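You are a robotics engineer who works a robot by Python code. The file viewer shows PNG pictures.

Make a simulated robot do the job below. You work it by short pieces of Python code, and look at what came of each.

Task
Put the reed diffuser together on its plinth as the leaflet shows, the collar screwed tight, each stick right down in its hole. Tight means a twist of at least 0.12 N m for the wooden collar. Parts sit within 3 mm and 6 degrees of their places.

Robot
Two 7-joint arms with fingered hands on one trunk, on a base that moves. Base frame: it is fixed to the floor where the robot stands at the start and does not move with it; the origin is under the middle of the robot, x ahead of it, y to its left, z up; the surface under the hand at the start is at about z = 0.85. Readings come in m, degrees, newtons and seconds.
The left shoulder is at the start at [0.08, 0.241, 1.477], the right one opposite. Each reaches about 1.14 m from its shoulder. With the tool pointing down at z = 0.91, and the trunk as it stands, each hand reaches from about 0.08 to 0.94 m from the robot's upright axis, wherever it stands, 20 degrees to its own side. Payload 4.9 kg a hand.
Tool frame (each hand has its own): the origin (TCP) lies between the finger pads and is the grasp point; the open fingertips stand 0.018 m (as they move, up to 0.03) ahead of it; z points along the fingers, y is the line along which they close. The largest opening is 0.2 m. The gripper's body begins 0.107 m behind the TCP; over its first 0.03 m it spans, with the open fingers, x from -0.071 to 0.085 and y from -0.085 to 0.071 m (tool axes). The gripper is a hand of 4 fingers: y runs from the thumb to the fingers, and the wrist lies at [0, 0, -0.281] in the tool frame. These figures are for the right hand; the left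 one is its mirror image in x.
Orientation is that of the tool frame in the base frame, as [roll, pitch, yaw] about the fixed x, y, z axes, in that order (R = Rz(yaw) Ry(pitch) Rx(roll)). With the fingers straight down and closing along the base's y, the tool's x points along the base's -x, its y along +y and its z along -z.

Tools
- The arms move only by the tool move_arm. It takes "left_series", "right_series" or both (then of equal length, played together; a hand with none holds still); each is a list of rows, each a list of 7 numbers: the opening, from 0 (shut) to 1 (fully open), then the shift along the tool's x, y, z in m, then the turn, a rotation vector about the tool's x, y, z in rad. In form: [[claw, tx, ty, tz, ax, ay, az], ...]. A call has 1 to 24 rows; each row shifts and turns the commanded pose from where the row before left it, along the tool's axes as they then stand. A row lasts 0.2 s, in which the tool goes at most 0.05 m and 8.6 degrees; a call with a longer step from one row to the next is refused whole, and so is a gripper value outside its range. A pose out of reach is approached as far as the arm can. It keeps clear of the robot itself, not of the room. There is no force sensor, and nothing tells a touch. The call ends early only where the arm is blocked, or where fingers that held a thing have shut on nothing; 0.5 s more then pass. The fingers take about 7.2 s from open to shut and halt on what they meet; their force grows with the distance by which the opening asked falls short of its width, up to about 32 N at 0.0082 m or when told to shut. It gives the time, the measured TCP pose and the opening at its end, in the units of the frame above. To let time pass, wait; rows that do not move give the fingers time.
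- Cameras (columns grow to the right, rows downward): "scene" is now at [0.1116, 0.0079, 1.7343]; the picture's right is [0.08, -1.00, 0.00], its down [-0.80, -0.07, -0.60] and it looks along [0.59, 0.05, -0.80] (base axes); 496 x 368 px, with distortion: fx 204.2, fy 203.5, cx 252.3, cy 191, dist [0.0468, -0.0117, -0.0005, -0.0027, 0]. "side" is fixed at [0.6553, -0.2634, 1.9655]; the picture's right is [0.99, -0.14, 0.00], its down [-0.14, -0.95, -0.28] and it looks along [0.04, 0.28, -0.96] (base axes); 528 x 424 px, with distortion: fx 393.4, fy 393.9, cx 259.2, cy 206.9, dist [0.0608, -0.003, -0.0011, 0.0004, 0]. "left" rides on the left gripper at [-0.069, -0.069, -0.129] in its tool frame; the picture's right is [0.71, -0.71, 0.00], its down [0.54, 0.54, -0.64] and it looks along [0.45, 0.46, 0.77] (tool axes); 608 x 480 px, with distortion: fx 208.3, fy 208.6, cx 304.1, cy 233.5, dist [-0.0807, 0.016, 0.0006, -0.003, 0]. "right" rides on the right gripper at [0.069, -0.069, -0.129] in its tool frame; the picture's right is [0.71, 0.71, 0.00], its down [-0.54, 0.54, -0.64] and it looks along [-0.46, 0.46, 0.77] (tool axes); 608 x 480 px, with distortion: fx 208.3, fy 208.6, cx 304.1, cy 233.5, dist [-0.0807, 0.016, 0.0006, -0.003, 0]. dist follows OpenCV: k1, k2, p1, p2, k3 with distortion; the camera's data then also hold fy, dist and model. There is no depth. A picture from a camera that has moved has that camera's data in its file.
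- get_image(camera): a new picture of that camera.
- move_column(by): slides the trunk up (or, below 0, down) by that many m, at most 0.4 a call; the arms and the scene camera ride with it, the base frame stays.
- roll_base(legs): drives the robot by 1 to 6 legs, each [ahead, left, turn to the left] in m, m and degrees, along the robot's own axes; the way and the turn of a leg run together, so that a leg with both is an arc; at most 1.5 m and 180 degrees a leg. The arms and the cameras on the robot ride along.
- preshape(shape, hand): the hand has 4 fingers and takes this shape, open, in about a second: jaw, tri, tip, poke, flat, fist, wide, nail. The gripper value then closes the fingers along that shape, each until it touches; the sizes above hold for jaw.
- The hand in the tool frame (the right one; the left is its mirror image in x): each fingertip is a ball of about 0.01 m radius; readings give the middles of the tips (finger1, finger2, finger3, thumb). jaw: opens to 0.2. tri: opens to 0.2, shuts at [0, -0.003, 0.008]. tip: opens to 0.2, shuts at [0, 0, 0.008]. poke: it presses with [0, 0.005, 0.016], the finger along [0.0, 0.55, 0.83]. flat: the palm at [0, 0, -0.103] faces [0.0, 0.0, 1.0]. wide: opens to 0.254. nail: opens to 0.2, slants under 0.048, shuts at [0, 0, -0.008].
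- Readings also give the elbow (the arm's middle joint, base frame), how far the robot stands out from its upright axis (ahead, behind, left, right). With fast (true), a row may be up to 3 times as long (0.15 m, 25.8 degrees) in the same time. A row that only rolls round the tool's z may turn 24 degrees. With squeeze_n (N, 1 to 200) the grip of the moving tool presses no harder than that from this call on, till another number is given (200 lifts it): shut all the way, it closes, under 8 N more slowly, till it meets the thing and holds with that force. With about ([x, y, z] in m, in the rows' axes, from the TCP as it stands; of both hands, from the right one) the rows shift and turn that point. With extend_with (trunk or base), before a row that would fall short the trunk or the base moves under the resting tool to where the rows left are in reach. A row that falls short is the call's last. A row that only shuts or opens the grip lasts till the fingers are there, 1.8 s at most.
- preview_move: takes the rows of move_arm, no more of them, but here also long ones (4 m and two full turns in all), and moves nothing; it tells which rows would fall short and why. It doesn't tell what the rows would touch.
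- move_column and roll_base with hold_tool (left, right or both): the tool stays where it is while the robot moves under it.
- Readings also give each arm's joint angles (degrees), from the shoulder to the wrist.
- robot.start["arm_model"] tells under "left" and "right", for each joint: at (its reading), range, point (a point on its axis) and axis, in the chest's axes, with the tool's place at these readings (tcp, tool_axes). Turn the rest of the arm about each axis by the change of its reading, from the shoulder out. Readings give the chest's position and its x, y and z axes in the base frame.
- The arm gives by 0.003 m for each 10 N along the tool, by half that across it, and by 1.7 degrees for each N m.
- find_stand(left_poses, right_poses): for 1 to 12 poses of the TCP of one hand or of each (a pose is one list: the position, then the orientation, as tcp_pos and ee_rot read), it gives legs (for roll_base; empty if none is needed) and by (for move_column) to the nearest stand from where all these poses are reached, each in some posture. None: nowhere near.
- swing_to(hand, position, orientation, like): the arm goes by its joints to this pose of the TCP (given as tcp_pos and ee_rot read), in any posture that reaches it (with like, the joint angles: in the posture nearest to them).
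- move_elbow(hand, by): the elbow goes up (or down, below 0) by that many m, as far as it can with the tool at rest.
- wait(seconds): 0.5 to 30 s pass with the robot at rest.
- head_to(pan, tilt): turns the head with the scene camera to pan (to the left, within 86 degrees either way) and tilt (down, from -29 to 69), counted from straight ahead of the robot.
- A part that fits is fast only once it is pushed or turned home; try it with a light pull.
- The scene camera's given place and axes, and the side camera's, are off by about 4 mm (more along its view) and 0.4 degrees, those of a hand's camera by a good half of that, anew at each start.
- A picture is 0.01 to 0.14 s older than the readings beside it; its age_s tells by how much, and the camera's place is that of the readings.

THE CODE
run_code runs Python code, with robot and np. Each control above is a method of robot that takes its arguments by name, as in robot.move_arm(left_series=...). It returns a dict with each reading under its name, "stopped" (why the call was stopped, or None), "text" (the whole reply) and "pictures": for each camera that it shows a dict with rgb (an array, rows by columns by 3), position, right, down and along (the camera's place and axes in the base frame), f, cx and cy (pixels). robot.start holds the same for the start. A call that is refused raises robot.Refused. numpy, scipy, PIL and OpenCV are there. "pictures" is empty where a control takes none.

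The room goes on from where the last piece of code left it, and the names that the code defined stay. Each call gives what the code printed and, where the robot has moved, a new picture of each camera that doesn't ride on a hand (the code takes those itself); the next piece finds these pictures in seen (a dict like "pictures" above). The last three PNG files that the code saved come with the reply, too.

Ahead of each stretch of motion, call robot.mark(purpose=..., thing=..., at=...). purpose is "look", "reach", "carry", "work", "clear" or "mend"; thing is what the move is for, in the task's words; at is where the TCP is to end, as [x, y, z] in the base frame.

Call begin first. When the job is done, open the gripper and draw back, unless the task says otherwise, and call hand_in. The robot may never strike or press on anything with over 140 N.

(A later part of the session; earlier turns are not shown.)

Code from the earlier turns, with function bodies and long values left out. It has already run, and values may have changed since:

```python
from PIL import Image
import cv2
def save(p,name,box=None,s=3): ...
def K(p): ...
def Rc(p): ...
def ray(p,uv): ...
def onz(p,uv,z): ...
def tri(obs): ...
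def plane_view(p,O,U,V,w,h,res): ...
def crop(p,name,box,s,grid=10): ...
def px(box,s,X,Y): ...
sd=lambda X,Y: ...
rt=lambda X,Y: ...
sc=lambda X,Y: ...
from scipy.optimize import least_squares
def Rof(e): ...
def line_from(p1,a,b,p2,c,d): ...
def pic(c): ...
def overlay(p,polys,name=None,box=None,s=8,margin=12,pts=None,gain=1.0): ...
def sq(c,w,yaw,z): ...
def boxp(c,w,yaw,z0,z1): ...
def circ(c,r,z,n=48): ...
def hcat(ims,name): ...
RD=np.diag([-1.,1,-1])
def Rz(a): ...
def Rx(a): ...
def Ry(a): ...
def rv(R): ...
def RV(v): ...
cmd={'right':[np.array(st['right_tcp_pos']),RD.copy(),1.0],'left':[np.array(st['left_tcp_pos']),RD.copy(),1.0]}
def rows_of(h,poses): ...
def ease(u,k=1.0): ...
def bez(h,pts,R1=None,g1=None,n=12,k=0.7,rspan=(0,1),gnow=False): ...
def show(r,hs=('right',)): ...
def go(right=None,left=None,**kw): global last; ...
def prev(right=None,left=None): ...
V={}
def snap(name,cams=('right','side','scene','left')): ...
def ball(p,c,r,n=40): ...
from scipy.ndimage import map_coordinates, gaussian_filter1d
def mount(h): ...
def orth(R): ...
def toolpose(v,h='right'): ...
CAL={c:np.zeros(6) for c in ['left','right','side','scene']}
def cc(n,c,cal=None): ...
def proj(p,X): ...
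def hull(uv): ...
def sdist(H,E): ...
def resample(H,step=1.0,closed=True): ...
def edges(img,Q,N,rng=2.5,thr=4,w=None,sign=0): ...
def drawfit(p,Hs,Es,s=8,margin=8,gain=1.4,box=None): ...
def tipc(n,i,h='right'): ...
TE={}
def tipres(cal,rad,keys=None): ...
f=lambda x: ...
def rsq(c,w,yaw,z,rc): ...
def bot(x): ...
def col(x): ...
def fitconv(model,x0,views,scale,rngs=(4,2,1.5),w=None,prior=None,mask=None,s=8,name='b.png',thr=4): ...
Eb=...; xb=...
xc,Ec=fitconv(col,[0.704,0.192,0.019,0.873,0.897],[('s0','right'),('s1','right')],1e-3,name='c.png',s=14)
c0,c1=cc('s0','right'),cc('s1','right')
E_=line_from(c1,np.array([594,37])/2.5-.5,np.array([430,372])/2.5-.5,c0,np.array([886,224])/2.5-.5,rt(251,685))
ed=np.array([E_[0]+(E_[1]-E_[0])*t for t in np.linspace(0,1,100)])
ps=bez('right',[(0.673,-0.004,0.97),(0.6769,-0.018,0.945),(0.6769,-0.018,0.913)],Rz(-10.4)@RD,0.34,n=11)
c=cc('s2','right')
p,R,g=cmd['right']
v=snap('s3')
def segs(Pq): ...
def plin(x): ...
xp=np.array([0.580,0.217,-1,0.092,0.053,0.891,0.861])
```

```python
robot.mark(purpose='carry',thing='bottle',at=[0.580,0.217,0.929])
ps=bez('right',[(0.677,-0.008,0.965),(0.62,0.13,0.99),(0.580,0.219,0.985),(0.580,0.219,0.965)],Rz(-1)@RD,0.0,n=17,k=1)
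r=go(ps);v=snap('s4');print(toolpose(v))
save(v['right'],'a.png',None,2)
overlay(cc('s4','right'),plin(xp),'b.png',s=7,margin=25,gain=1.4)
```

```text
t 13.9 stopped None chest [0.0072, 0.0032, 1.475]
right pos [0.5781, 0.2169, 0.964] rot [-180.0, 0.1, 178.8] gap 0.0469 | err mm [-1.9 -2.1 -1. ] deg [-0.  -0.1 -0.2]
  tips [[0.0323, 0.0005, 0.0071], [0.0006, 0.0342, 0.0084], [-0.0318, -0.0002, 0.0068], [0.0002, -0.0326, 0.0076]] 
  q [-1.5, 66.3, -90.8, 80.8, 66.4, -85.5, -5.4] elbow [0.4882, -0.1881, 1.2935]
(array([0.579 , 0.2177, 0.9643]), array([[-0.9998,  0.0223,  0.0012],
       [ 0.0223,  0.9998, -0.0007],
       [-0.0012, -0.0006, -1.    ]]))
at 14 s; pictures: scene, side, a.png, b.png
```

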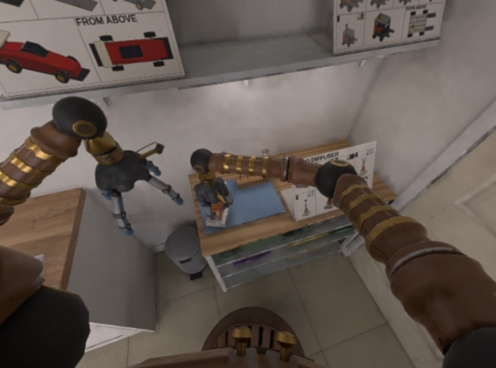

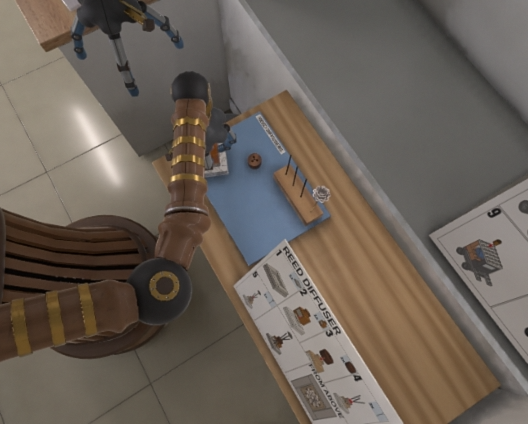

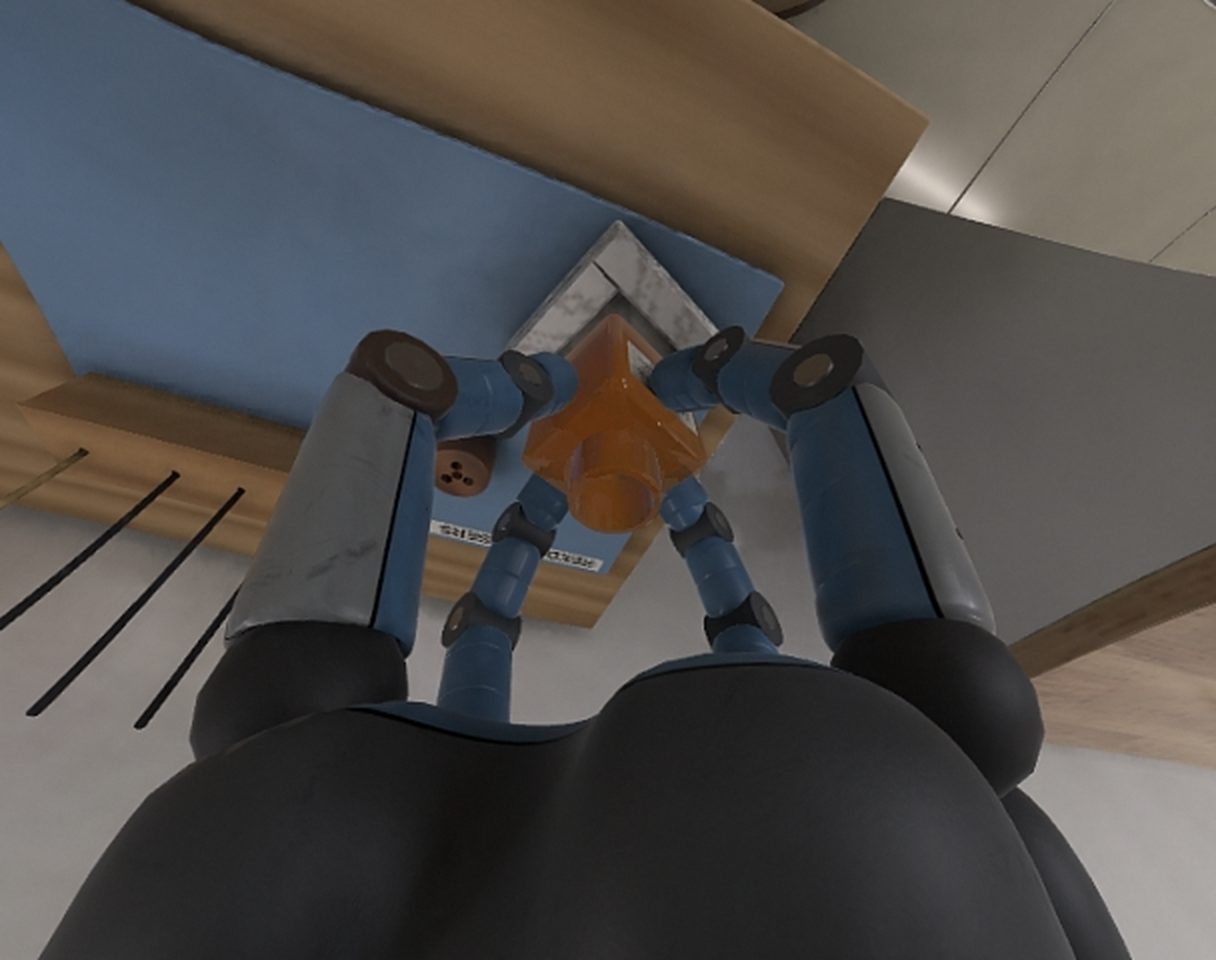

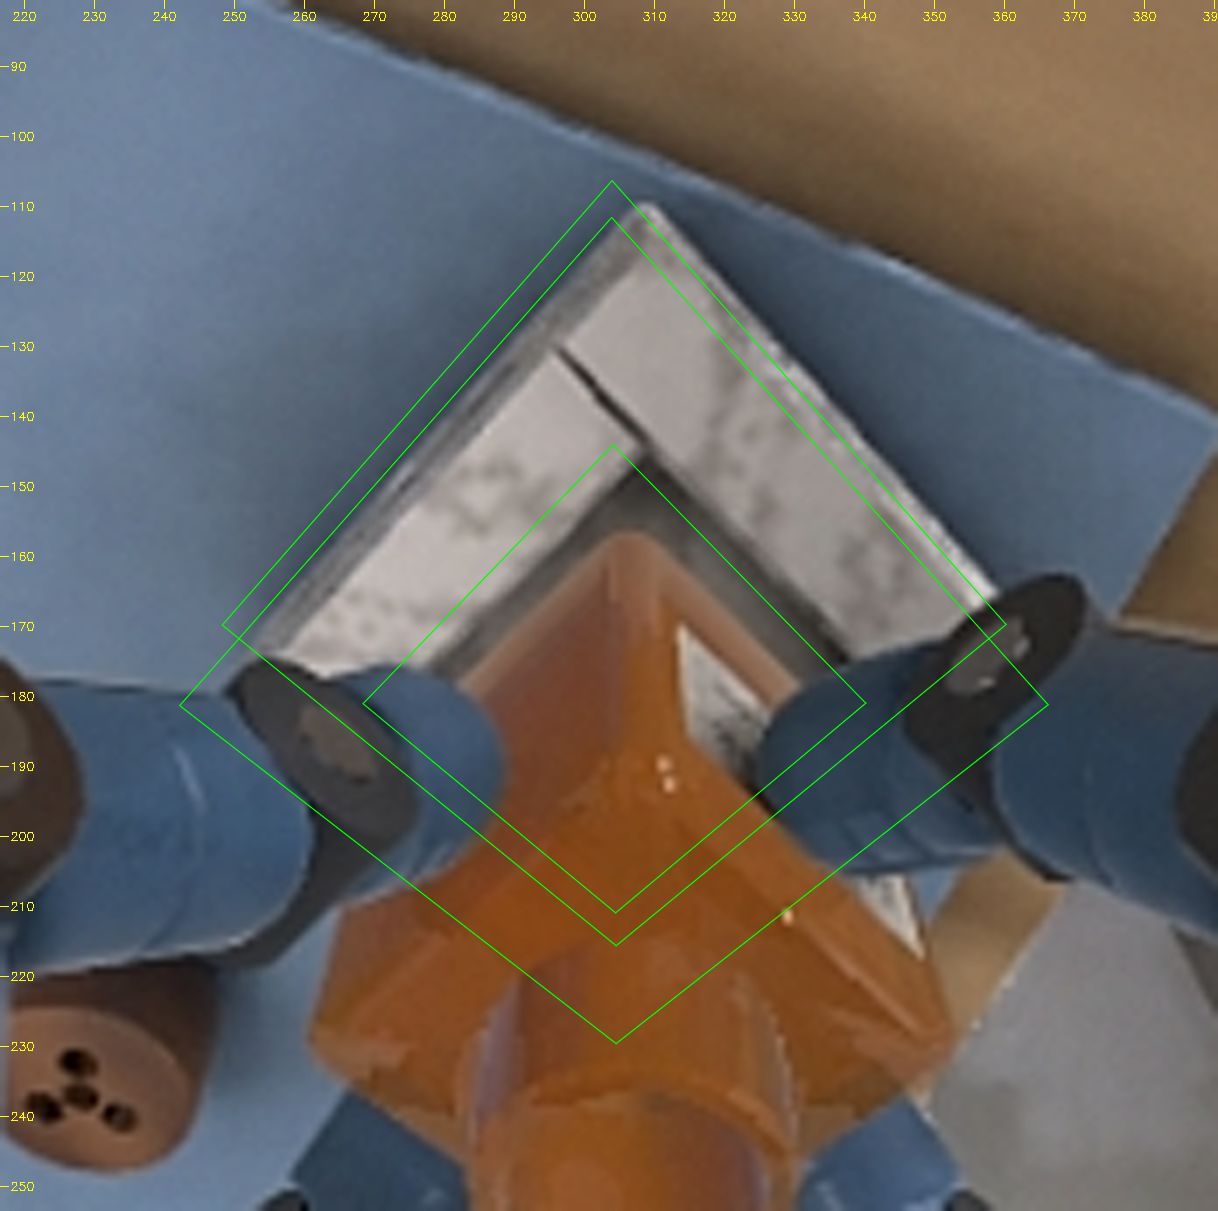

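```python
xp=np.array([0.578,0.221,-1,0.090,0.053,0.889,0.861])
overlay(cc('s2','right'),plin(xp),'a.png',s=9,gain=1.7)
hcat([overlay(cc('s1','right'),plin(xp),s=8,gain=1.5),overlay(cc('s0','right'),plin(xp),s=8,gain=1.5)],'b.png')
```

```text
at 14 s; pictures: a.png, b.png
```

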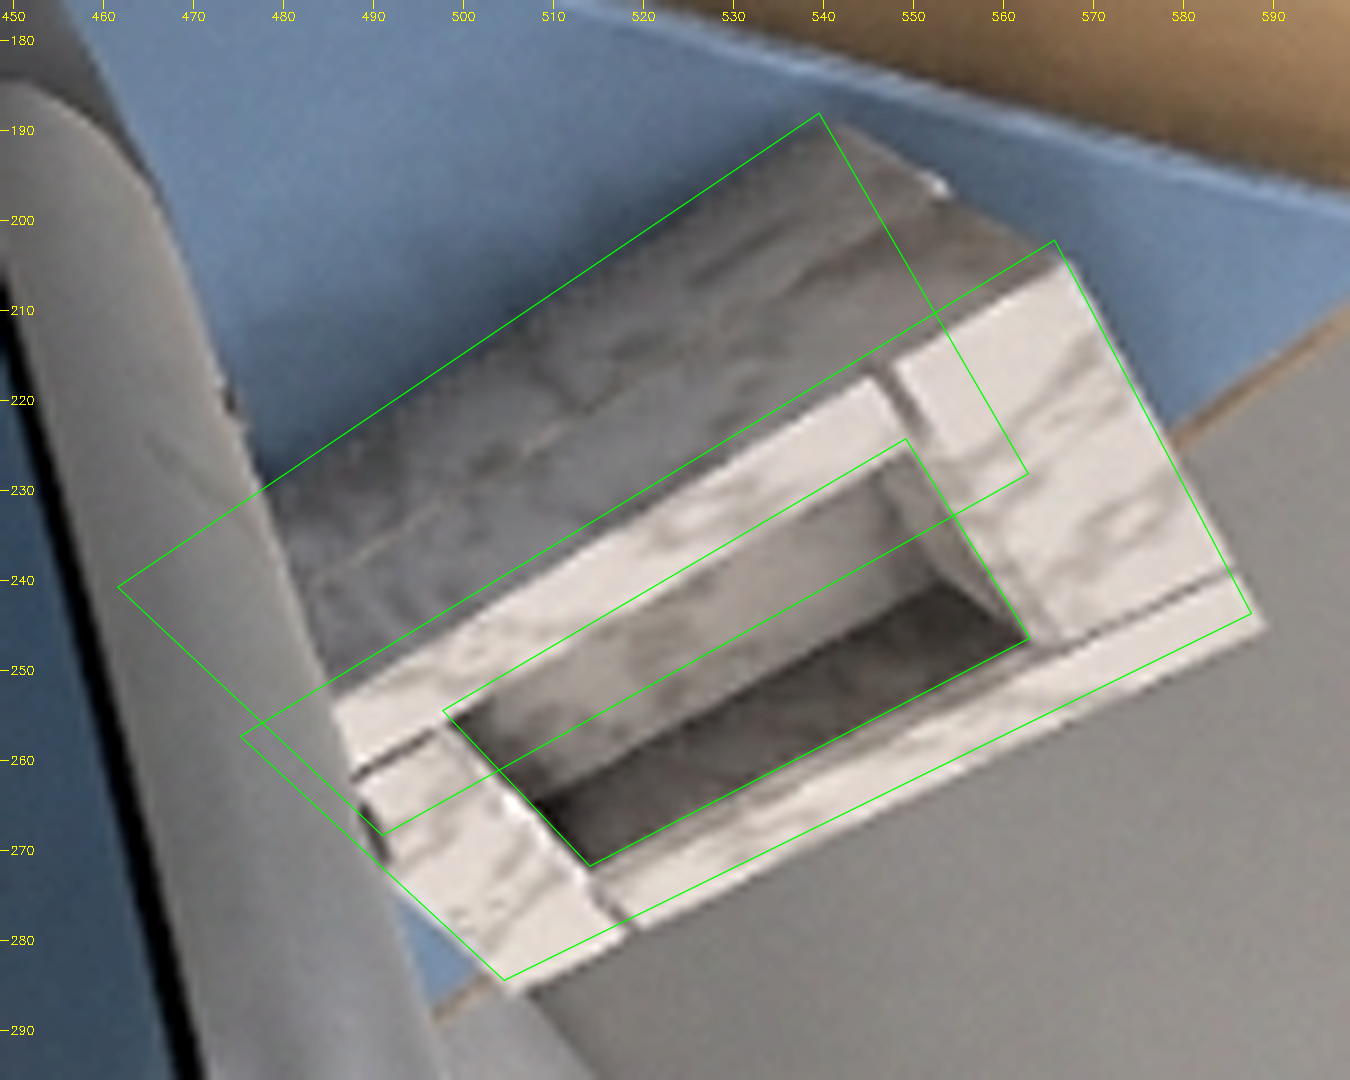

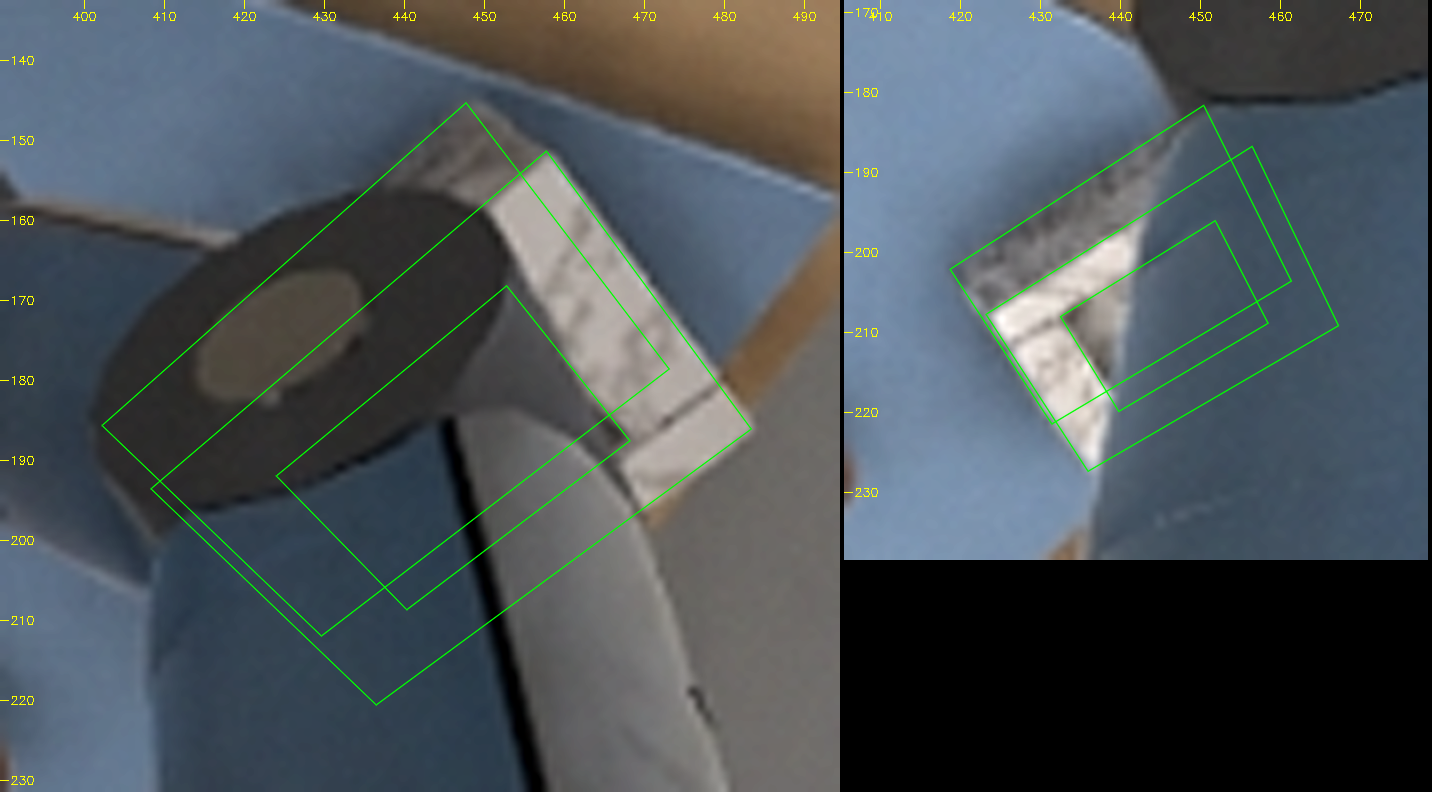

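```python
def und(p,uv): return cv2.undistortPointsIter(np.array(uv,float).reshape(-1,1,2),K(p),np.array(p['dist']),None,None,(3,100,1e-9)).reshape(-1,2)
def pline(p,a,b):
    A,B=ray(p,a),ray(p,b);t=np.linspace(0,1,30)[:,None];return proj(p,p['position']+A*(1-t)+B*t)
def ledge(n,c,a,b,rng=1.5,**k):
    p=cc(n,c);Q,N=resample(pline(p,a,b),1.0,False);return edges(p['rgb'],Q,N,rng,**k)
def ridge(img,Q,N,rng=4,w=(1,1,1),thr=12):
    t=np.arange(-rng,rng+.01,0.1);XY=Q[:,None]+N[:,None]*t[None,:,None]
    pr=map_coordinates(img.astype(float)@np.array(w,float),[XY[...,1],XY[...,0]],order=3,mode='nearest')
    g=gaussian_filter1d(pr,4,axis=1,order=1,mode='nearest')*10
    i,j=g.argmin(1),g.argmax(1);ok=(i<j)&(i>1)&(j<len(t)-2)&(g.max(1)>thr)&(-g.min(1)>thr)
    return (Q+N*((t[i]+t[j])/2)[:,None])[ok],(t[j]-t[i])[ok]
def lres(c,A,B,Eu):
    a=(A-c['position'])@Rc(c);b=(B-c['position'])@Rc(c);n=np.cross(a,b);n/=np.linalg.norm(n[:2]);return (Eu@n[:2]+n[2])*c['f']
def blob(p,uv,r=2.2):
    g=p['rgb'].astype(float)@np.array([.6,.3,.1]);uv=np.array(uv,float)
    a,b=np.meshgrid(np.arange(-r,r+.01,.1),np.arange(-r,r+.01,.1));m=a*a+b*b<=r*r
    x0,y0=int(uv[0])-12,int(uv[1])-12;g=g[y0:y0+25,x0:x0+25]
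    for it in range(6):
        v=map_coordinates(g,[uv[1]+b[m]-y0,uv[0]+a[m]-x0],order=3);w=np.clip((v.min()*.45+np.percentile(v,90)*.55)-v,0,None)**.5
        uv=uv+np.array([(w*a[m]).sum(),(w*b[m]).sum()])/w.sum()
    return uv
PAR={'cal_right':CAL['right'].copy(),'rad':np.array([0.0104]),'pl':np.array([0.578,0.221,np.radians(-1),0.090,0.053,0.889,0.861,0.875]),'col0':xc.copy(),'bot0':xb.copy()}
OBS=[]
def addobs(n,c,fn,deps,tag): OBS.append((n,c,fn,deps,tag))
def addline(n,c,E,seg,deps,tag,sig=0.3):
    Eu=und(V[n][c],E);k=np.sqrt(3/len(E))/sig
    addobs(n,c,lambda P_,cam:lres(cam,*seg(P_),Eu)*k,deps,tag)
def addpt(n,c,uv,fn,deps,tag,sig=0.3): addobs(n,c,lambda P_,cam:(proj(cam,fn(P_))[0]-uv)/sig,deps,tag)
def addhull(n,c,E,fn,deps,tag,sig=0.3,neff=5):
    k=np.sqrt(neff/len(E))/sig;addobs(n,c,lambda P_,cam:sdist(hull(proj(cam,fn(P_,cam))),E)*k,deps,tag)
for (n,i),E in TE.items():
    c=cc(n,'right');e=sdist(hull(proj(c,ball(c,tipc(n,i),0.0104))),E);E=E[np.abs(e)<1]
    addhull(n,'right',E,lambda P_,cam,n=n,i=i:ball(cam,tipc(n,i),P_['rad'][0]),['rad'],'tip',0.5,2)
for n,E in zip(['s0','s1'],Ec): addhull(n,'right',E,lambda P_,cam:col(P_['col0']),['col0'],'col')
for n,E in zip(['s0','s1'],Eb): addhull(n,'right',E,lambda P_,cam:bot(P_['bot0']),['bot0'],'bot',0.5)
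c=cc('s2','right');Q,N=resample(hull(proj(c,bot(xb))));k=Q[:,1]<240;E=edges(c['rgb'],Q[k],N[k],2.5,w=(-.5,.3,.8),thr=2)
addhull('s2','right',E,lambda P_,cam:bot(P_['bot0']),['bot0'],'bot',0.5)
def plc(P_,a,b,lev,key='pl'):
    x=P_[key];d=P_['pl'];w=d[4] if lev=='f' else d[3];z={'t':d[5],'b':d[6],'f':d[7]}[lev]
    return np.array([x[0],x[1],z])+Rz(np.degrees(x[2]))@np.array([a,b,0])*w/2
def pledge(n,c,A,B,t0,t1,pix=None,rng=1.5,key='pl'):
    if pix is None:
        a,b=plc(PAR,*A,key),plc(PAR,*B,key);pix=proj(cc(n,c),[a+(b-a)*t0,a+(b-a)*t1])
    E=ledge(n,c,pix[0],pix[1],rng);addline(n,c,E,lambda P_:(plc(P_,*A,key),plc(P_,*B,key)),['pl',key],'pl');return E
q2=lambda X,Y:px((449,176),9,X,Y)
pledge('s2','right',(1,-1,'t'),(-1,-1,'t'),0,0,[q2(350,692),q2(1045,272)])
pledge('s2','right',(-1,-1,'t'),(-1,1,'t'),0,0,[q2(1078,280),q2(1255,605)])
pledge('s2','right',(-1,1,'t'),(1,1,'t'),0,0,[q2(1245,637),q2(535,985)])
pledge('s2','right',(1,1,'t'),(1,-1,'t'),0,0,[q2(495,983),q2(400,893)])
pledge('s2','right',(-1,1,'f'),(1,1,'f'),0,0,[q2(925,585),q2(560,790)])
q1=lambda X,Y:px((390,133),8,X,Y)
pledge('s1','right',(-1,-1,'t'),(-1,1,'t'),0.05,.95);pledge('s1','right',(-1,1,'t'),(1,1,'t'),0.03,.25)
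pledge('s0','right',(1,-1,'t'),(-1,-1,'t'),0.05,.5);pledge('s0','right',(1,-1,'t'),(1,1,'t'),0.05,.9)
q4=lambda X,Y:px((217,81),7,X,Y)
pledge('s4','right',(1,-1,'t'),(-1,-1,'t'),0,0,[q4(295,645),q4(630,270)])
pledge('s4','right',(-1,-1,'b'),(-1,1,'b'),0,0,[q4(670,220),q4(985,578)])
pledge('s4','right',(-1,-1,'b'),(1,-1,'b'),0,0,[q4(630,215),q4(280,620)])
PAR['h0']=np.array([0.7053,0.1988,0.8887])
for n,uv in [('s0',(400,230.2)),('s1',(379.8,231.6)),('s4',q4(80,1097))]:
    uv=blob(V[n]['right'],uv,{'s0':1.4,'s1':2,'s4':2.6}[n]);print(uv)
    addpt(n,'right',uv,lambda P_:P_['col0'][[0,1,4]],['col0'],'hole')
def stick(x): return np.array([x[0],x[1],0.90]),np.array([x[2],x[3],1.04])
for nm,fo,to in [('r1',{'s0':rt(448,750),'s1':(325.8,247.5),'s4':(118,296)},{'s0':rt(512,975),'s1':(330.3,314.5),'s4':(69,363)}),
                 ('r2',{'s0':rt(365,720),'s1':(305.3,243.7),'s4':(120.5,244.5)},{'s0':rt(443,995),'s1':(307.2,311),'s4':(15.5,357)}),
                 ('r3',{'s0':rt(273,690),'s1':(284.3,240),'s4':(87.5,236)},{'s0':rt(332,967),'s1':(278.5,307),'s4':(2,312)})]:
    PAR[nm]=np.array({'r1':[.788,.132]*2,'r2':[.803,.096]*2,'r3':[.818,.06]*2}[nm])
    for n in fo:
        p=cc(n,'right');Q,N=resample(pline(p,fo[n],to[n]),1,False);E,w=ridge(p['rgb'],Q[3:-3],N[3:-3],3.5)
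        addline(n,'right',E,lambda P_,nm=nm:stick(P_[nm]),[nm],nm,0.2);print(nm,n,len(E),np.median(w))
PAR['fl']=np.array([.84,.013]*2)
for n,a,b in [('s0',rt(148,665),rt(162,925)),('s4',(41,227),(1,251))]:
    p=cc(n,'right');Q,N=resample(pline(p,a,b),1,False);E,w=ridge(p['rgb'],Q[2:-2],N[2:-2],3,thr=6);print('fl',len(E))
    addline(n,'right',E,lambda P_:stick(P_['fl']),['fl'],'fl',0.3)
CSIG={'right':[.0025]*3+[.004]*3,'left':[.0025]*3+[.004]*3,'side':[.004,.004,.008]+[.007]*3,'scene':[.004,.004,.008]+[.007]*3}
def vk(n,c): return 'v_%s_%s'%(n,c)
def cc(n,c,cal=None):
    p=dict(V[n][c]);x=(CAL[c]+PAR.get(vk(n,c),0)) if cal is None else cal
    if '_R' not in V[n][c]: V[n][c]['_R']=orth(Rc(p))
    R=V[n][c]['_R'];p['position']=p['position']+R@x[:3];R=R@RV(x[3:]);p['right'],p['down'],p['along']=R.T;return p
PRI={}
def BA(iters=8,verbose=True):
    global COV
    for n,c,*_ in OBS:
        if c is None: continue
        PAR.setdefault('cal_'+c,CAL[c].copy());PRI['cal_'+c]=(np.zeros(6),np.array(CSIG[c]))
        if c!='side': PAR.setdefault(vk(n,c),np.zeros(6));PRI[vk(n,c)]=(np.zeros(6),np.array([.0002]*3+[.0005]*3))
    ks=list(PAR);off=dict(zip(ks,np.r_[0,np.cumsum([len(PAR[k]) for k in ks])]));Nn=sum(len(PAR[k]) for k in ks)
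    def ev(o):
        n,c,fn,deps,tag=o
        return np.atleast_1d(fn(PAR,None if c is None else cc(n,c,PAR['cal_'+c]+PAR.get(vk(n,c),0))))
    for it in range(iters):
        Hh=np.eye(Nn)*1e-1;g=np.zeros(Nn);rep=[]
        for o in OBS:
            n,c,fn,deps,tag=o;r0=ev(o);idx=[];J=[]
            for k in dict.fromkeys(list(deps)+([] if c is None else ['cal_'+c]+([vk(n,c)] if c!='side' else []))):
                for i in range(len(PAR[k])):
                    PAR[k][i]+=1e-6;J.append((ev(o)-r0)/1e-6);PAR[k][i]-=1e-6;idx.append(off[k]+i)
            J=np.array(J).T;sc_=np.sqrt(max(len(r0),3)/3);w=1/np.sqrt(1+(r0*sc_/1.5)**2)
            Hh[np.ix_(idx,idx)]+=J.T@(J*w[:,None]);g[idx]+=J.T@(r0*w);rep.append('%s/%s/%s:%.1f'%(n,(c or '-')[:2],tag,np.median(np.abs(r0))*sc_))
        for k,(m,s_) in PRI.items():
            i=np.arange(off[k],off[k]+len(m));Hh[i,i]+=1/s_**2;g[i]+=(PAR[k]-m)/s_**2
        d=-np.linalg.solve(Hh,g)
        for k in ks: PAR[k]=PAR[k]+d[off[k]:off[k]+len(PAR[k])]
    sd_=np.sqrt(np.diag(np.linalg.inv(Hh)));COV={k:sd_[off[k]:off[k]+len(PAR[k])] for k in ks}
    for c in CAL:
        if 'cal_'+c in PAR: CAL[c]=PAR['cal_'+c].copy()
    if verbose:
        print(' '.join(x for x in rep if float(x.split(':')[1])>0.9))
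        for k in ks:
            if not k.startswith('v_') and (verbose is True or k in verbose): print(k,np.round(PAR[k]*1e3,2),'+-',np.round(COV[k]*1e3,2))
MT={h:mount(h) for h in ['left','right']};print(MT)
BA()
```

```text
[400.044  230.2264]
[379.9177 231.6557]
[228.2114 237.2174]
r1 s0 27 1.6000000000000014
r1 s1 61 2.0000000000000018
r1 s4 77 4.300000000000004
r2 s0 35 1.6000000000000014
r2 s1 61 2.300000000000002
r2 s4 148 4.300000000000003
r3 s0 34 1.700000000000002
r3 s1 61 2.4000000000000017
r3 s4 103 4.200000000000004
fl 32
fl 43
{'left': (array([-0.0704, -0.0692, -0.1301]), array([[ 0.707 ,  0.541 ,  0.4554],
       [-0.7072,  0.5406,  0.4557],
       [ 0.0003, -0.6442,  0.7648]])), 'right': (array([ 0.0697, -0.0693, -0.1296]), array([[ 0.7077, -0.541 , -0.4543],
       [ 0.7065,  0.5423,  0.4547],
       [ 0.0004, -0.6428,  0.766 ]]))}
s2/ri/bot:1.0
cal_right [-1.72 -0.53  3.19 -1.83  0.8   0.03] +- [0.26 0.35 0.47 1.38 1.19 1.12]
rad [10.46] +- [0.17]
pl [577.97 221.74 -11.9   90.28  53.43 890.53 850.64 876.68] +- [   0.41    0.43    2.99    0.24 3064.7     0.72    2.12  779.48]
col0 [705.68 200.33  20.25 860.36 888.55] +- [0.58 0.57 0.33 1.27 0.85]
bot0 [   677.06    -19.85 -10062.28     51.09    863.12    919.52] +- [  0.65   0.53 762.     0.53   2.12   1.38]
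h0 [705.3 198.8 888.7] +- [3162.28 3162.28 3162.28]
r1 [789.37 135.17 793.07 135.35] +- [0.8  0.67 0.61 0.4 ]
r2 [804.36  99.21 803.52 101.46] +- [0.69 0.47 0.54 0.38]
r3 [819.89  62.48 820.71  65.32] +- [0.69 0.48 0.6  0.44]
fl [841.27  14.16 845.34  13.96] +- [1.2  0.72 1.56 1.61]
at 14 s; pictures: none, as the robot has not moved
```

```python
del PAR['h0']
def botf(x,pose,w=0.050,H=0.059): # x: dx,dy,dz,rx,ry,rz in upright hand frame ; origin at bottom centre
    p,R=pose;Ru=R@RD.T;Rb=Ru@RV(x[3:6]);o=p+Ru@x[:3]
    body=np.vstack([rsq((0,0),w,0,0.0005,0.003),rsq((0,0),w,0,H,0.003)])
    return o,Rb,o+body@Rb.T
res={};ims=[]
neck=np.array([0.0155,0.082])
for n in ['s2','s3','s4']:
    c=cc(n,'right');pose=toolpose(V[n]);x=np.array([0,0,-0.0543,0,0,0.]);
    for rg in (3,2):
        o,Rb,B=botf(x,pose);Q,N=resample(hull(proj(c,B)))
        k=(Q[:,1]<241)
        if n!='s2': k&=~((Q[:,1]>176)&(Q[:,1]<212))
        E1=edges(c['rgb'],Q[k],N[k],rg,w=(-.7,0,.7),thr=1.5)
        Q,N=resample(hull(proj(c,o+circ((0,0),*neck)[:-1]@Rb.T)));k=Q[:,1]>250;E2=edges(c['rgb'],Q[k],N[k],rg,w=(-.7,0,.7),thr=1.5)
        def f(y):
            x=y[:6];o,Rb,B=botf(x,pose,y[8],y[9])
            pr=np.r_[(x[2]+0.0543)/0.0005,x[3:5]/(0.002 if n=='s2' else 0.01)]
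            if n!='s2': pr=np.r_[pr,(y[6:]-res['s2'][6:])/1e-5]
            return np.r_[sdist(hull(proj(c,B)),E1)/2,sdist(hull(proj(c,o+circ((0,0),*y[6:8])[:-1]@Rb.T)),E2)/2,pr]
        y=least_squares(f,np.r_[x,neck,0.05,0.059],x_scale=1e-3,loss='soft_l1',f_scale=.3).x;x=y[:6];neck=y[6:8]
    res[n]=y;o,Rb,B=botf(x,pose,y[8],y[9]);print(n,y*1e3,o,np.degrees(rv(Rb)))
    ims.append(drawfit(c,[hull(proj(c,B)),proj(c,o+circ((0,0),*neck)@Rb.T)],[E1,E2],s=5))
hcat(ims,'a.png')
```

```text
s2 [ -0.0547  -0.0698 -54.2989   0.5396   0.3145   5.4253  15.6849  82.0771  50.6825  60.4546] [ 0.6765 -0.0206  0.8602] [ -0.2163  -0.0013 -10.1259]
s3 [  0.3101   1.5587 -53.8541   1.5557   1.3272   4.5055  15.685   82.0771  50.6826  60.4546] [ 0.6771 -0.0192  0.8606] [ -0.1456   0.0079 -10.1652]
s4 [  0.5516   1.4556 -54.1505  -0.3404   2.7344   0.1236  15.685   82.0771  50.6825  60.4546] [0.5793 0.2187 0.9098] [-0.0836  0.0506 -1.2904]
at 14 s; pictures: a.png
```

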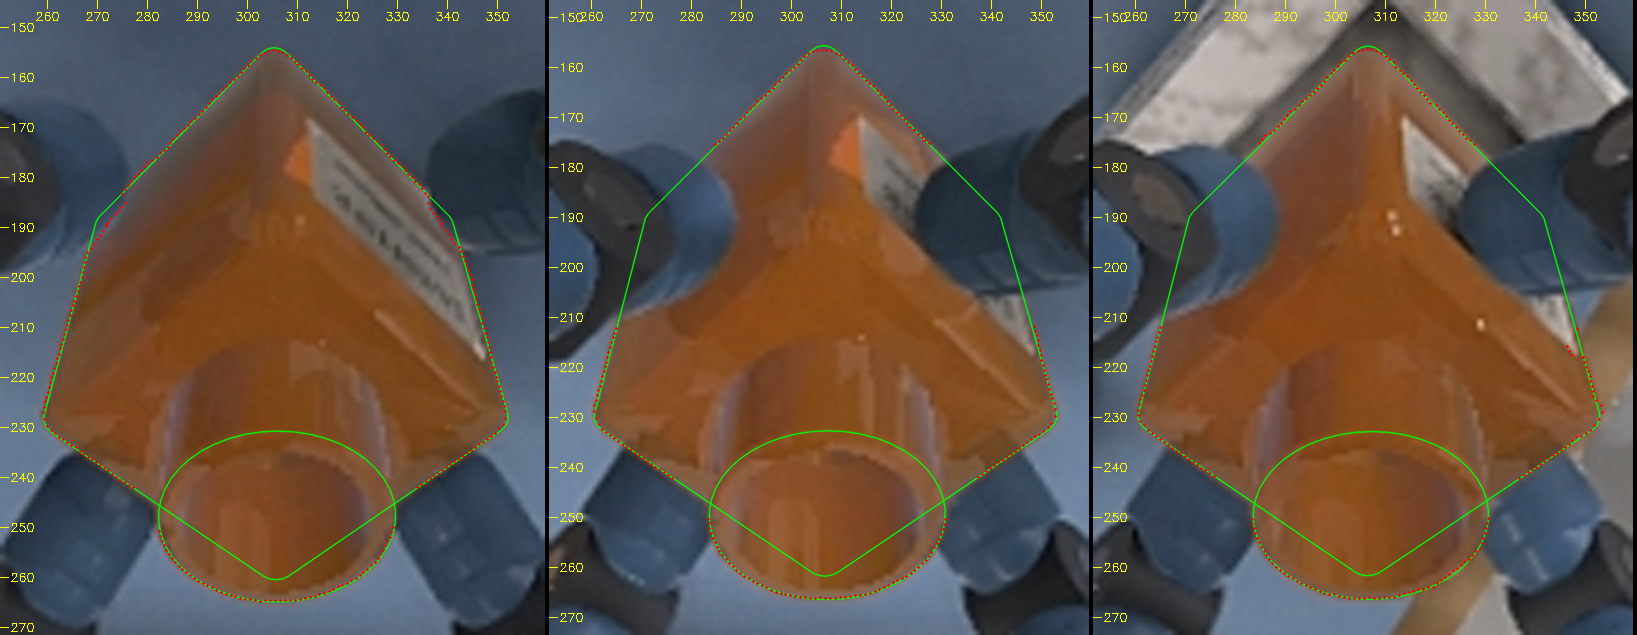

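```python
p,R,g=cmd['right'];d=np.array([-0.0013,0.003,0])
ps=bez('right',[p+d+[0,0,-.004],p+d+[0,0,-.012],p+d+[0,0,-.029]],Rz(0.6)@R,0.0,n=7)
r=go(ps);v=snap('s5');pose=toolpose(v);print(pose)
y=res['s4'];o,Rb,B=botf(y[:6],pose,y[8],y[9]);print(o);c=cc('s5','right')
x=PAR['pl'];xp=np.array([x[0],x[1],np.degrees(x[2]),x[3],0.052,x[5],0.8605])
Image.fromarray(drawfit(c,[hull(proj(c,B)),proj(c,o+circ((0,0),*neck)@Rb.T),proj(c,plin(xp)[0])],[],s=6)).save('a.png')
```

```text
t 15.7 stopped None chest [0.0072, 0.0033, 1.475]
right pos [0.5764, 0.2217, 0.9365] rot [-179.7, 0.0, 179.7] gap 0.0465 | err mm [-2.3 -0.3  0.5] deg [-0.3  0.   0.1]
  tips [[0.0323, 0.0005, 0.0071], [-0.0007, 0.0338, 0.008], [-0.0318, -0.0002, 0.0068], [0.0002, -0.0326, 0.0076]] 
  q [-2.6, 64.5, -91.4, 78.1, 65.1, -83.7, -7.3] elbow [0.48, -0.1806, 1.2834]
(array([0.5769, 0.2206, 0.9359]), array([[-1.    ,  0.007 , -0.0019],
       [ 0.007 ,  1.    , -0.0043],
       [ 0.0019, -0.0043, -1.    ]]))
[0.5773 0.2218 0.8817]
at 16 s; pictures: scene, side, a.png
```

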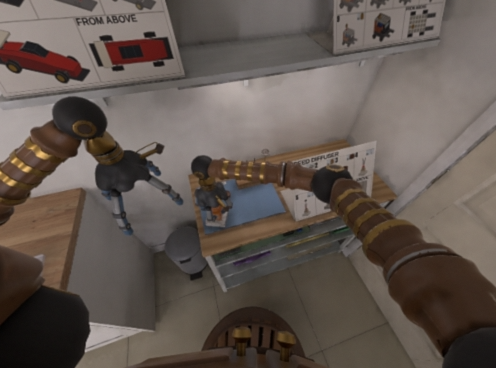

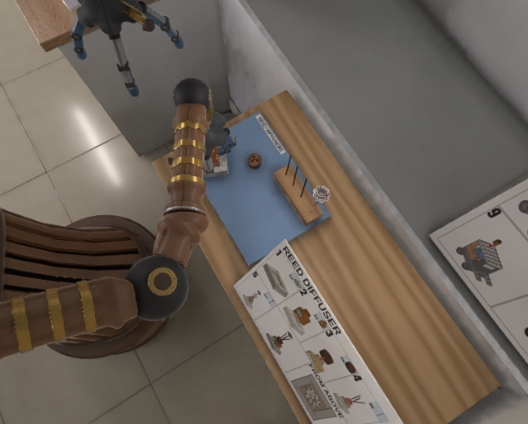

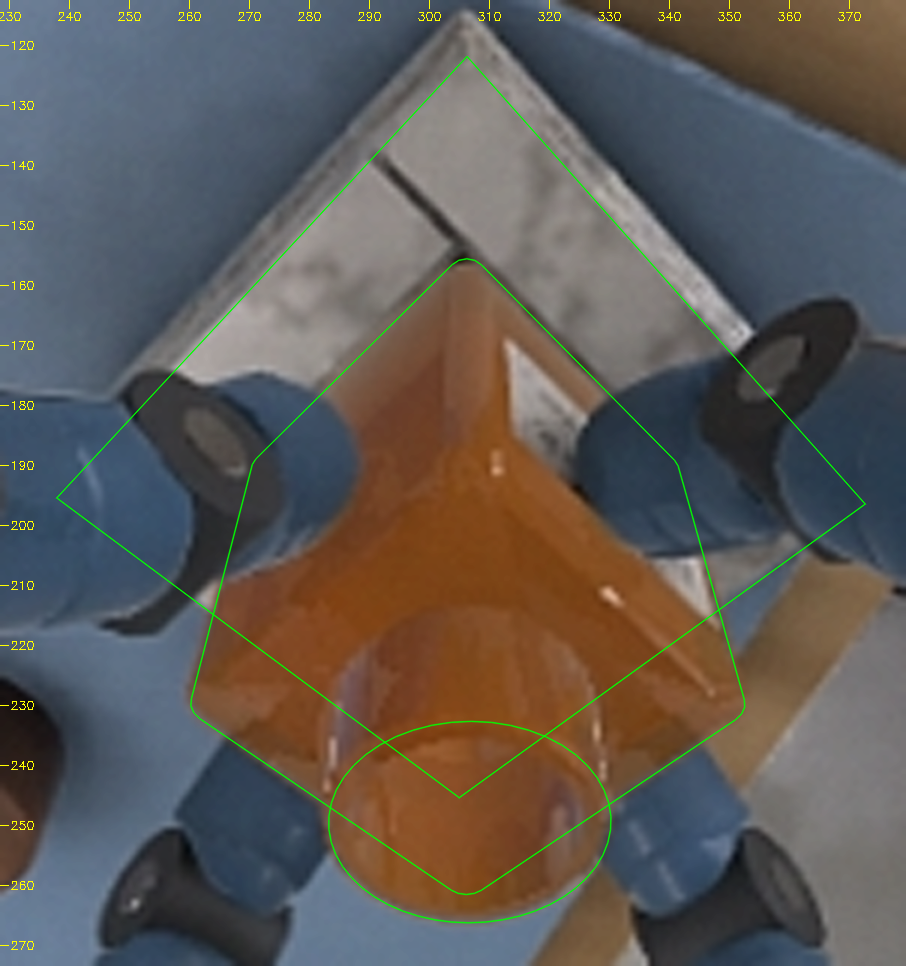

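```python
p,R,g=cmd['right']
r=go(bez('right',[p+[0.0004,0,-.009]],n=4));v=snap('s6');pose=toolpose(v);print(pose,(pose[0]-cmd['right'][0])*1e3)
o,Rb,B=botf(y[:6],pose,y[8],y[9]);print(o);c=cc('s6','right')
Image.fromarray(drawfit(c,[hull(proj(c,B)),proj(c,o+circ((0,0),*neck)@Rb.T),proj(c,plin(xp)[0])],[],s=6)).save('a.png')
```

```text
t 16.7 stopped None chest [0.0042, 0.0035, 1.4774]
right pos [0.5774, 0.2203, 0.9302] rot [-179.6, 0.0, 179.7] gap 0.0465 | err mm [-1.7 -1.7  3.2] deg [-0.4  0.   0.1]
  tips [[0.0323, 0.0005, 0.0071], [-0.0007, 0.0338, 0.008], [-0.0318, -0.0002, 0.0068], [0.0002, -0.0326, 0.0076]] 
  q [-2.9, 64.1, -91.5, 77.2, 64.8, -83.3, -7.8] elbow [0.4789, -0.1812, 1.2783]
(array([0.5769, 0.2195, 0.929 ]), array([[-1.    ,  0.007 , -0.0017],
       [ 0.0071,  1.    , -0.0055],
       [ 0.0017, -0.0055, -1.    ]])) [-2.2092 -2.4998  1.9993]
[0.5774 0.2207 0.8748]
at 17 s; pictures: scene, side, a.png
```

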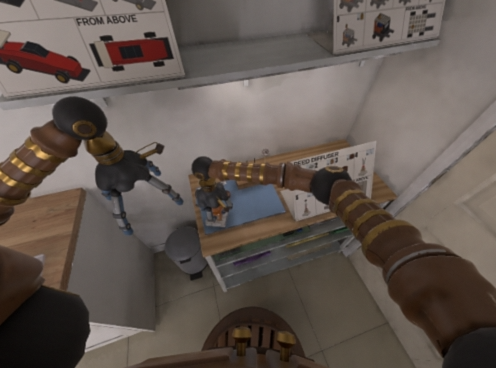

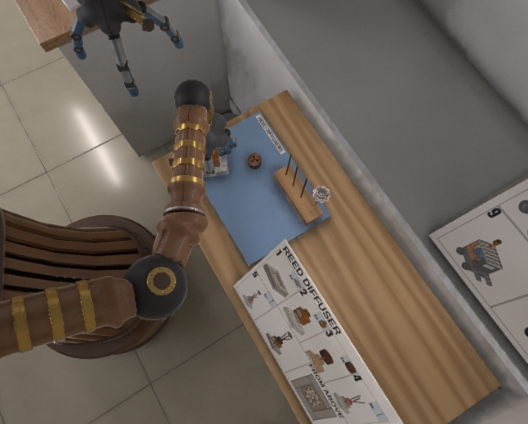

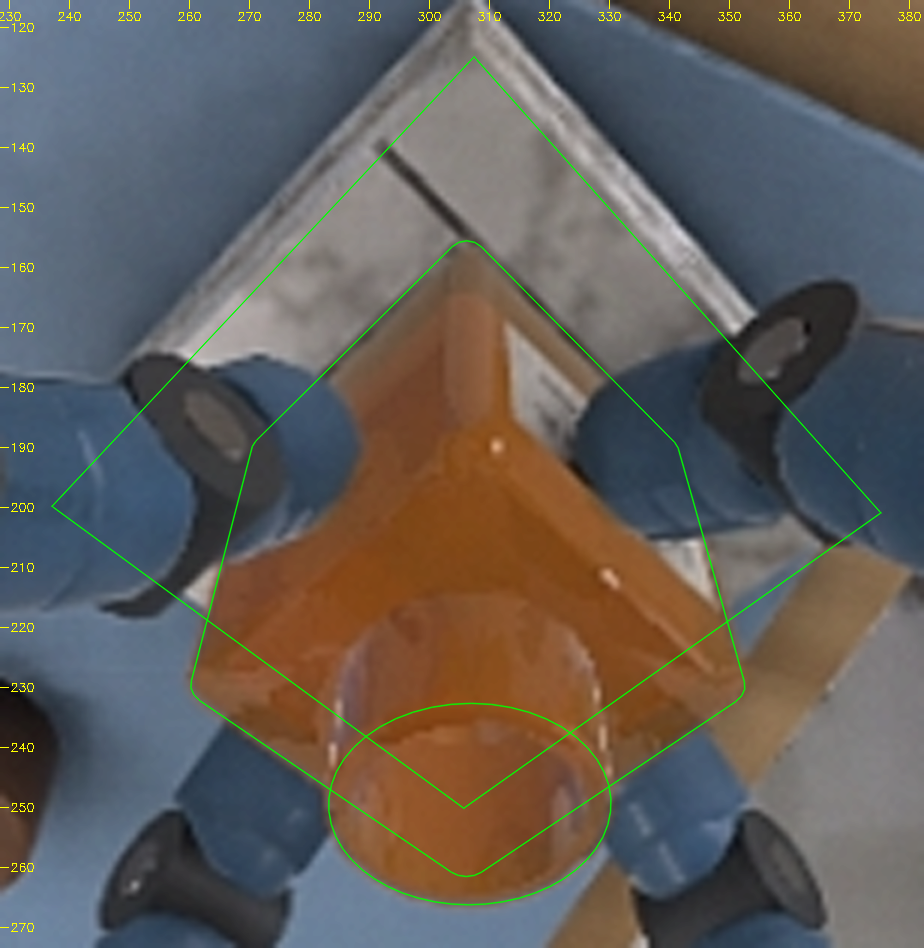

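```python
p,R,g=cmd['right']
robot.mark(purpose='clear',thing='bottle',at=[0.578,0.221,0.99])
r=go([(p,R,0.32)])
robot.mark(purpose='reach',thing='wooden collar',at=[0.7057,0.2003,0.886])
tg=np.array([0.7057+0.0005,0.2003+0.001,0.886])
ps=bez('right',[p+[0,0,0.07],p+[0,0,0.11],tg+[-.03,0,0.15],tg+[0,0,0.10],tg+[0,0,0.03],tg],Rz(20)@RD,0.30,n=20,k=.8,rspan=(.25,.8))
for q,Q,g in ps:
    tips=[q+Q@np.array([a*.042,b*.042,.008]) for a,b in [(1,0),(0,1),(-1,0),(0,-1)]]
    def dcyl(t,c,r_,z): return np.hypot(max(0,np.hypot(*(t[:2]-c))-r_),max(0,t[2]-z))-.0105
    print(q,round(min(dcyl(t,np.array([.578,.2217]),.016,.958) for t in tips),3),round(min(dcyl(t,np.array([.7057,.2003]),.0203,.889) for t in tips),3))
```

```text
t 17.9 stopped None chest [0.0047, 0.0035, 1.4772]
right pos [0.5786, 0.2219, 0.9273] rot [-179.7, 0.0, 179.7] gap 0.064 | err mm [-0.5 -0.1  0.3] deg [-0.3  0.   0.1]
  tips [[0.0424, -0.0001, 0.0071], [-0.0002, 0.0415, 0.0072], [-0.0411, 0.0002, 0.0071], [-0.0001, -0.0418, 0.0086]] 
  q [-2.8, 64.0, -91.5, 77.0, 64.7, -83.1, -7.9] elbow [0.4822, -0.1831, 1.2815]
[0.5791 0.222  0.9335] 0.014 0.066
[0.5792 0.222  0.944 ] 0.014 0.071
[0.5799 0.2218 0.9571] 0.014 0.079
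[0.5819 0.2214 0.9715] 0.012 0.088
[0.5863 0.2205 0.9856] 0.016 0.096
[0.5939 0.219  0.9979] 0.023 0.103
[0.6051 0.2169 1.0069] 0.03 0.107
[0.6196 0.2142 1.0116] 0.035 0.107
[0.6361 0.2113 1.0112] 0.035 0.104
[0.6531 0.2084 1.0056] 0.035 0.098
[0.669  0.2059 0.9951] 0.038 0.088
[0.6822 0.204  0.9809] 0.045 0.073
[0.6923 0.2027 0.9642] 0.054 0.057
[0.6991 0.2019 0.9467] 0.061 0.042
[0.7031 0.2015 0.9299] 0.066 0.028
[0.7051 0.2014 0.9151] 0.068 0.017
[0.7059 0.2013 0.9033] 0.069 0.011
[0.7062 0.2013 0.8946] 0.069 0.01
[0.7062 0.2013 0.889 ] 0.069 0.01
[0.7062 0.2013 0.886 ] 0.069 0.01
at 18 s; pictures: scene, side
```

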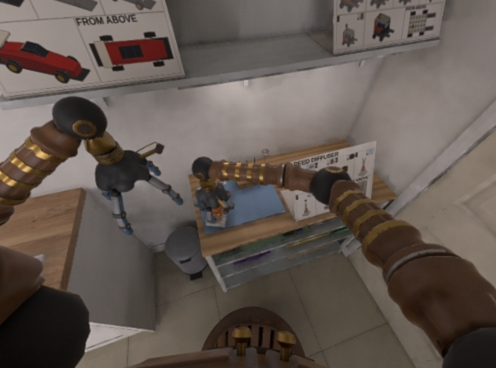

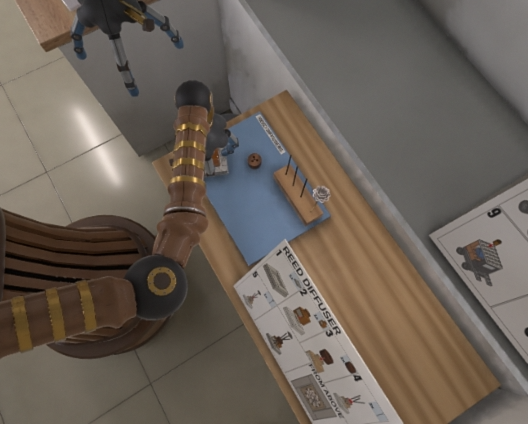

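```python
snap('s7')
r=go(ps);v=snap('s8');pose=toolpose(v);print(pose)
save(v['right'],'a.png',None,2)
c=cc('s8','right');x=PAR['col0']
Image.fromarray(drawfit(c,[hull(proj(c,col(x))),proj(c,circ(x[:2],x[2],x[4]))],[],s=12,gain=2)).save('b.png')
```

```text
t 22.5 stopped None chest [0.0055, 0.0035, 1.4765]
right pos [0.7049, 0.2, 0.8855] rot [-179.8, -0.1, -159.8] gap 0.0598 | err mm [-1.3 -1.3 -0.5] deg [-0.22  0.03  0.2 ]
  tips [[0.0394, -0.0002, 0.0079], [0.0004, 0.0389, 0.0078], [-0.0399, -0.0003, 0.0082], [-0.0001, -0.0391, 0.0083]] 
  q [-10.2, 65.7, -89.1, 48.3, 70.6, -74.7, -49.3] elbow [0.4737, -0.1264, 1.2922]
(array([0.7051, 0.1991, 0.8862]), array([[-0.9393, -0.343 , -0.0006],
       [-0.343 ,  0.9393, -0.0026],
       [ 0.0015, -0.0022, -1.    ]]))
at 22 s; pictures: scene, side, a.png, b.png
```

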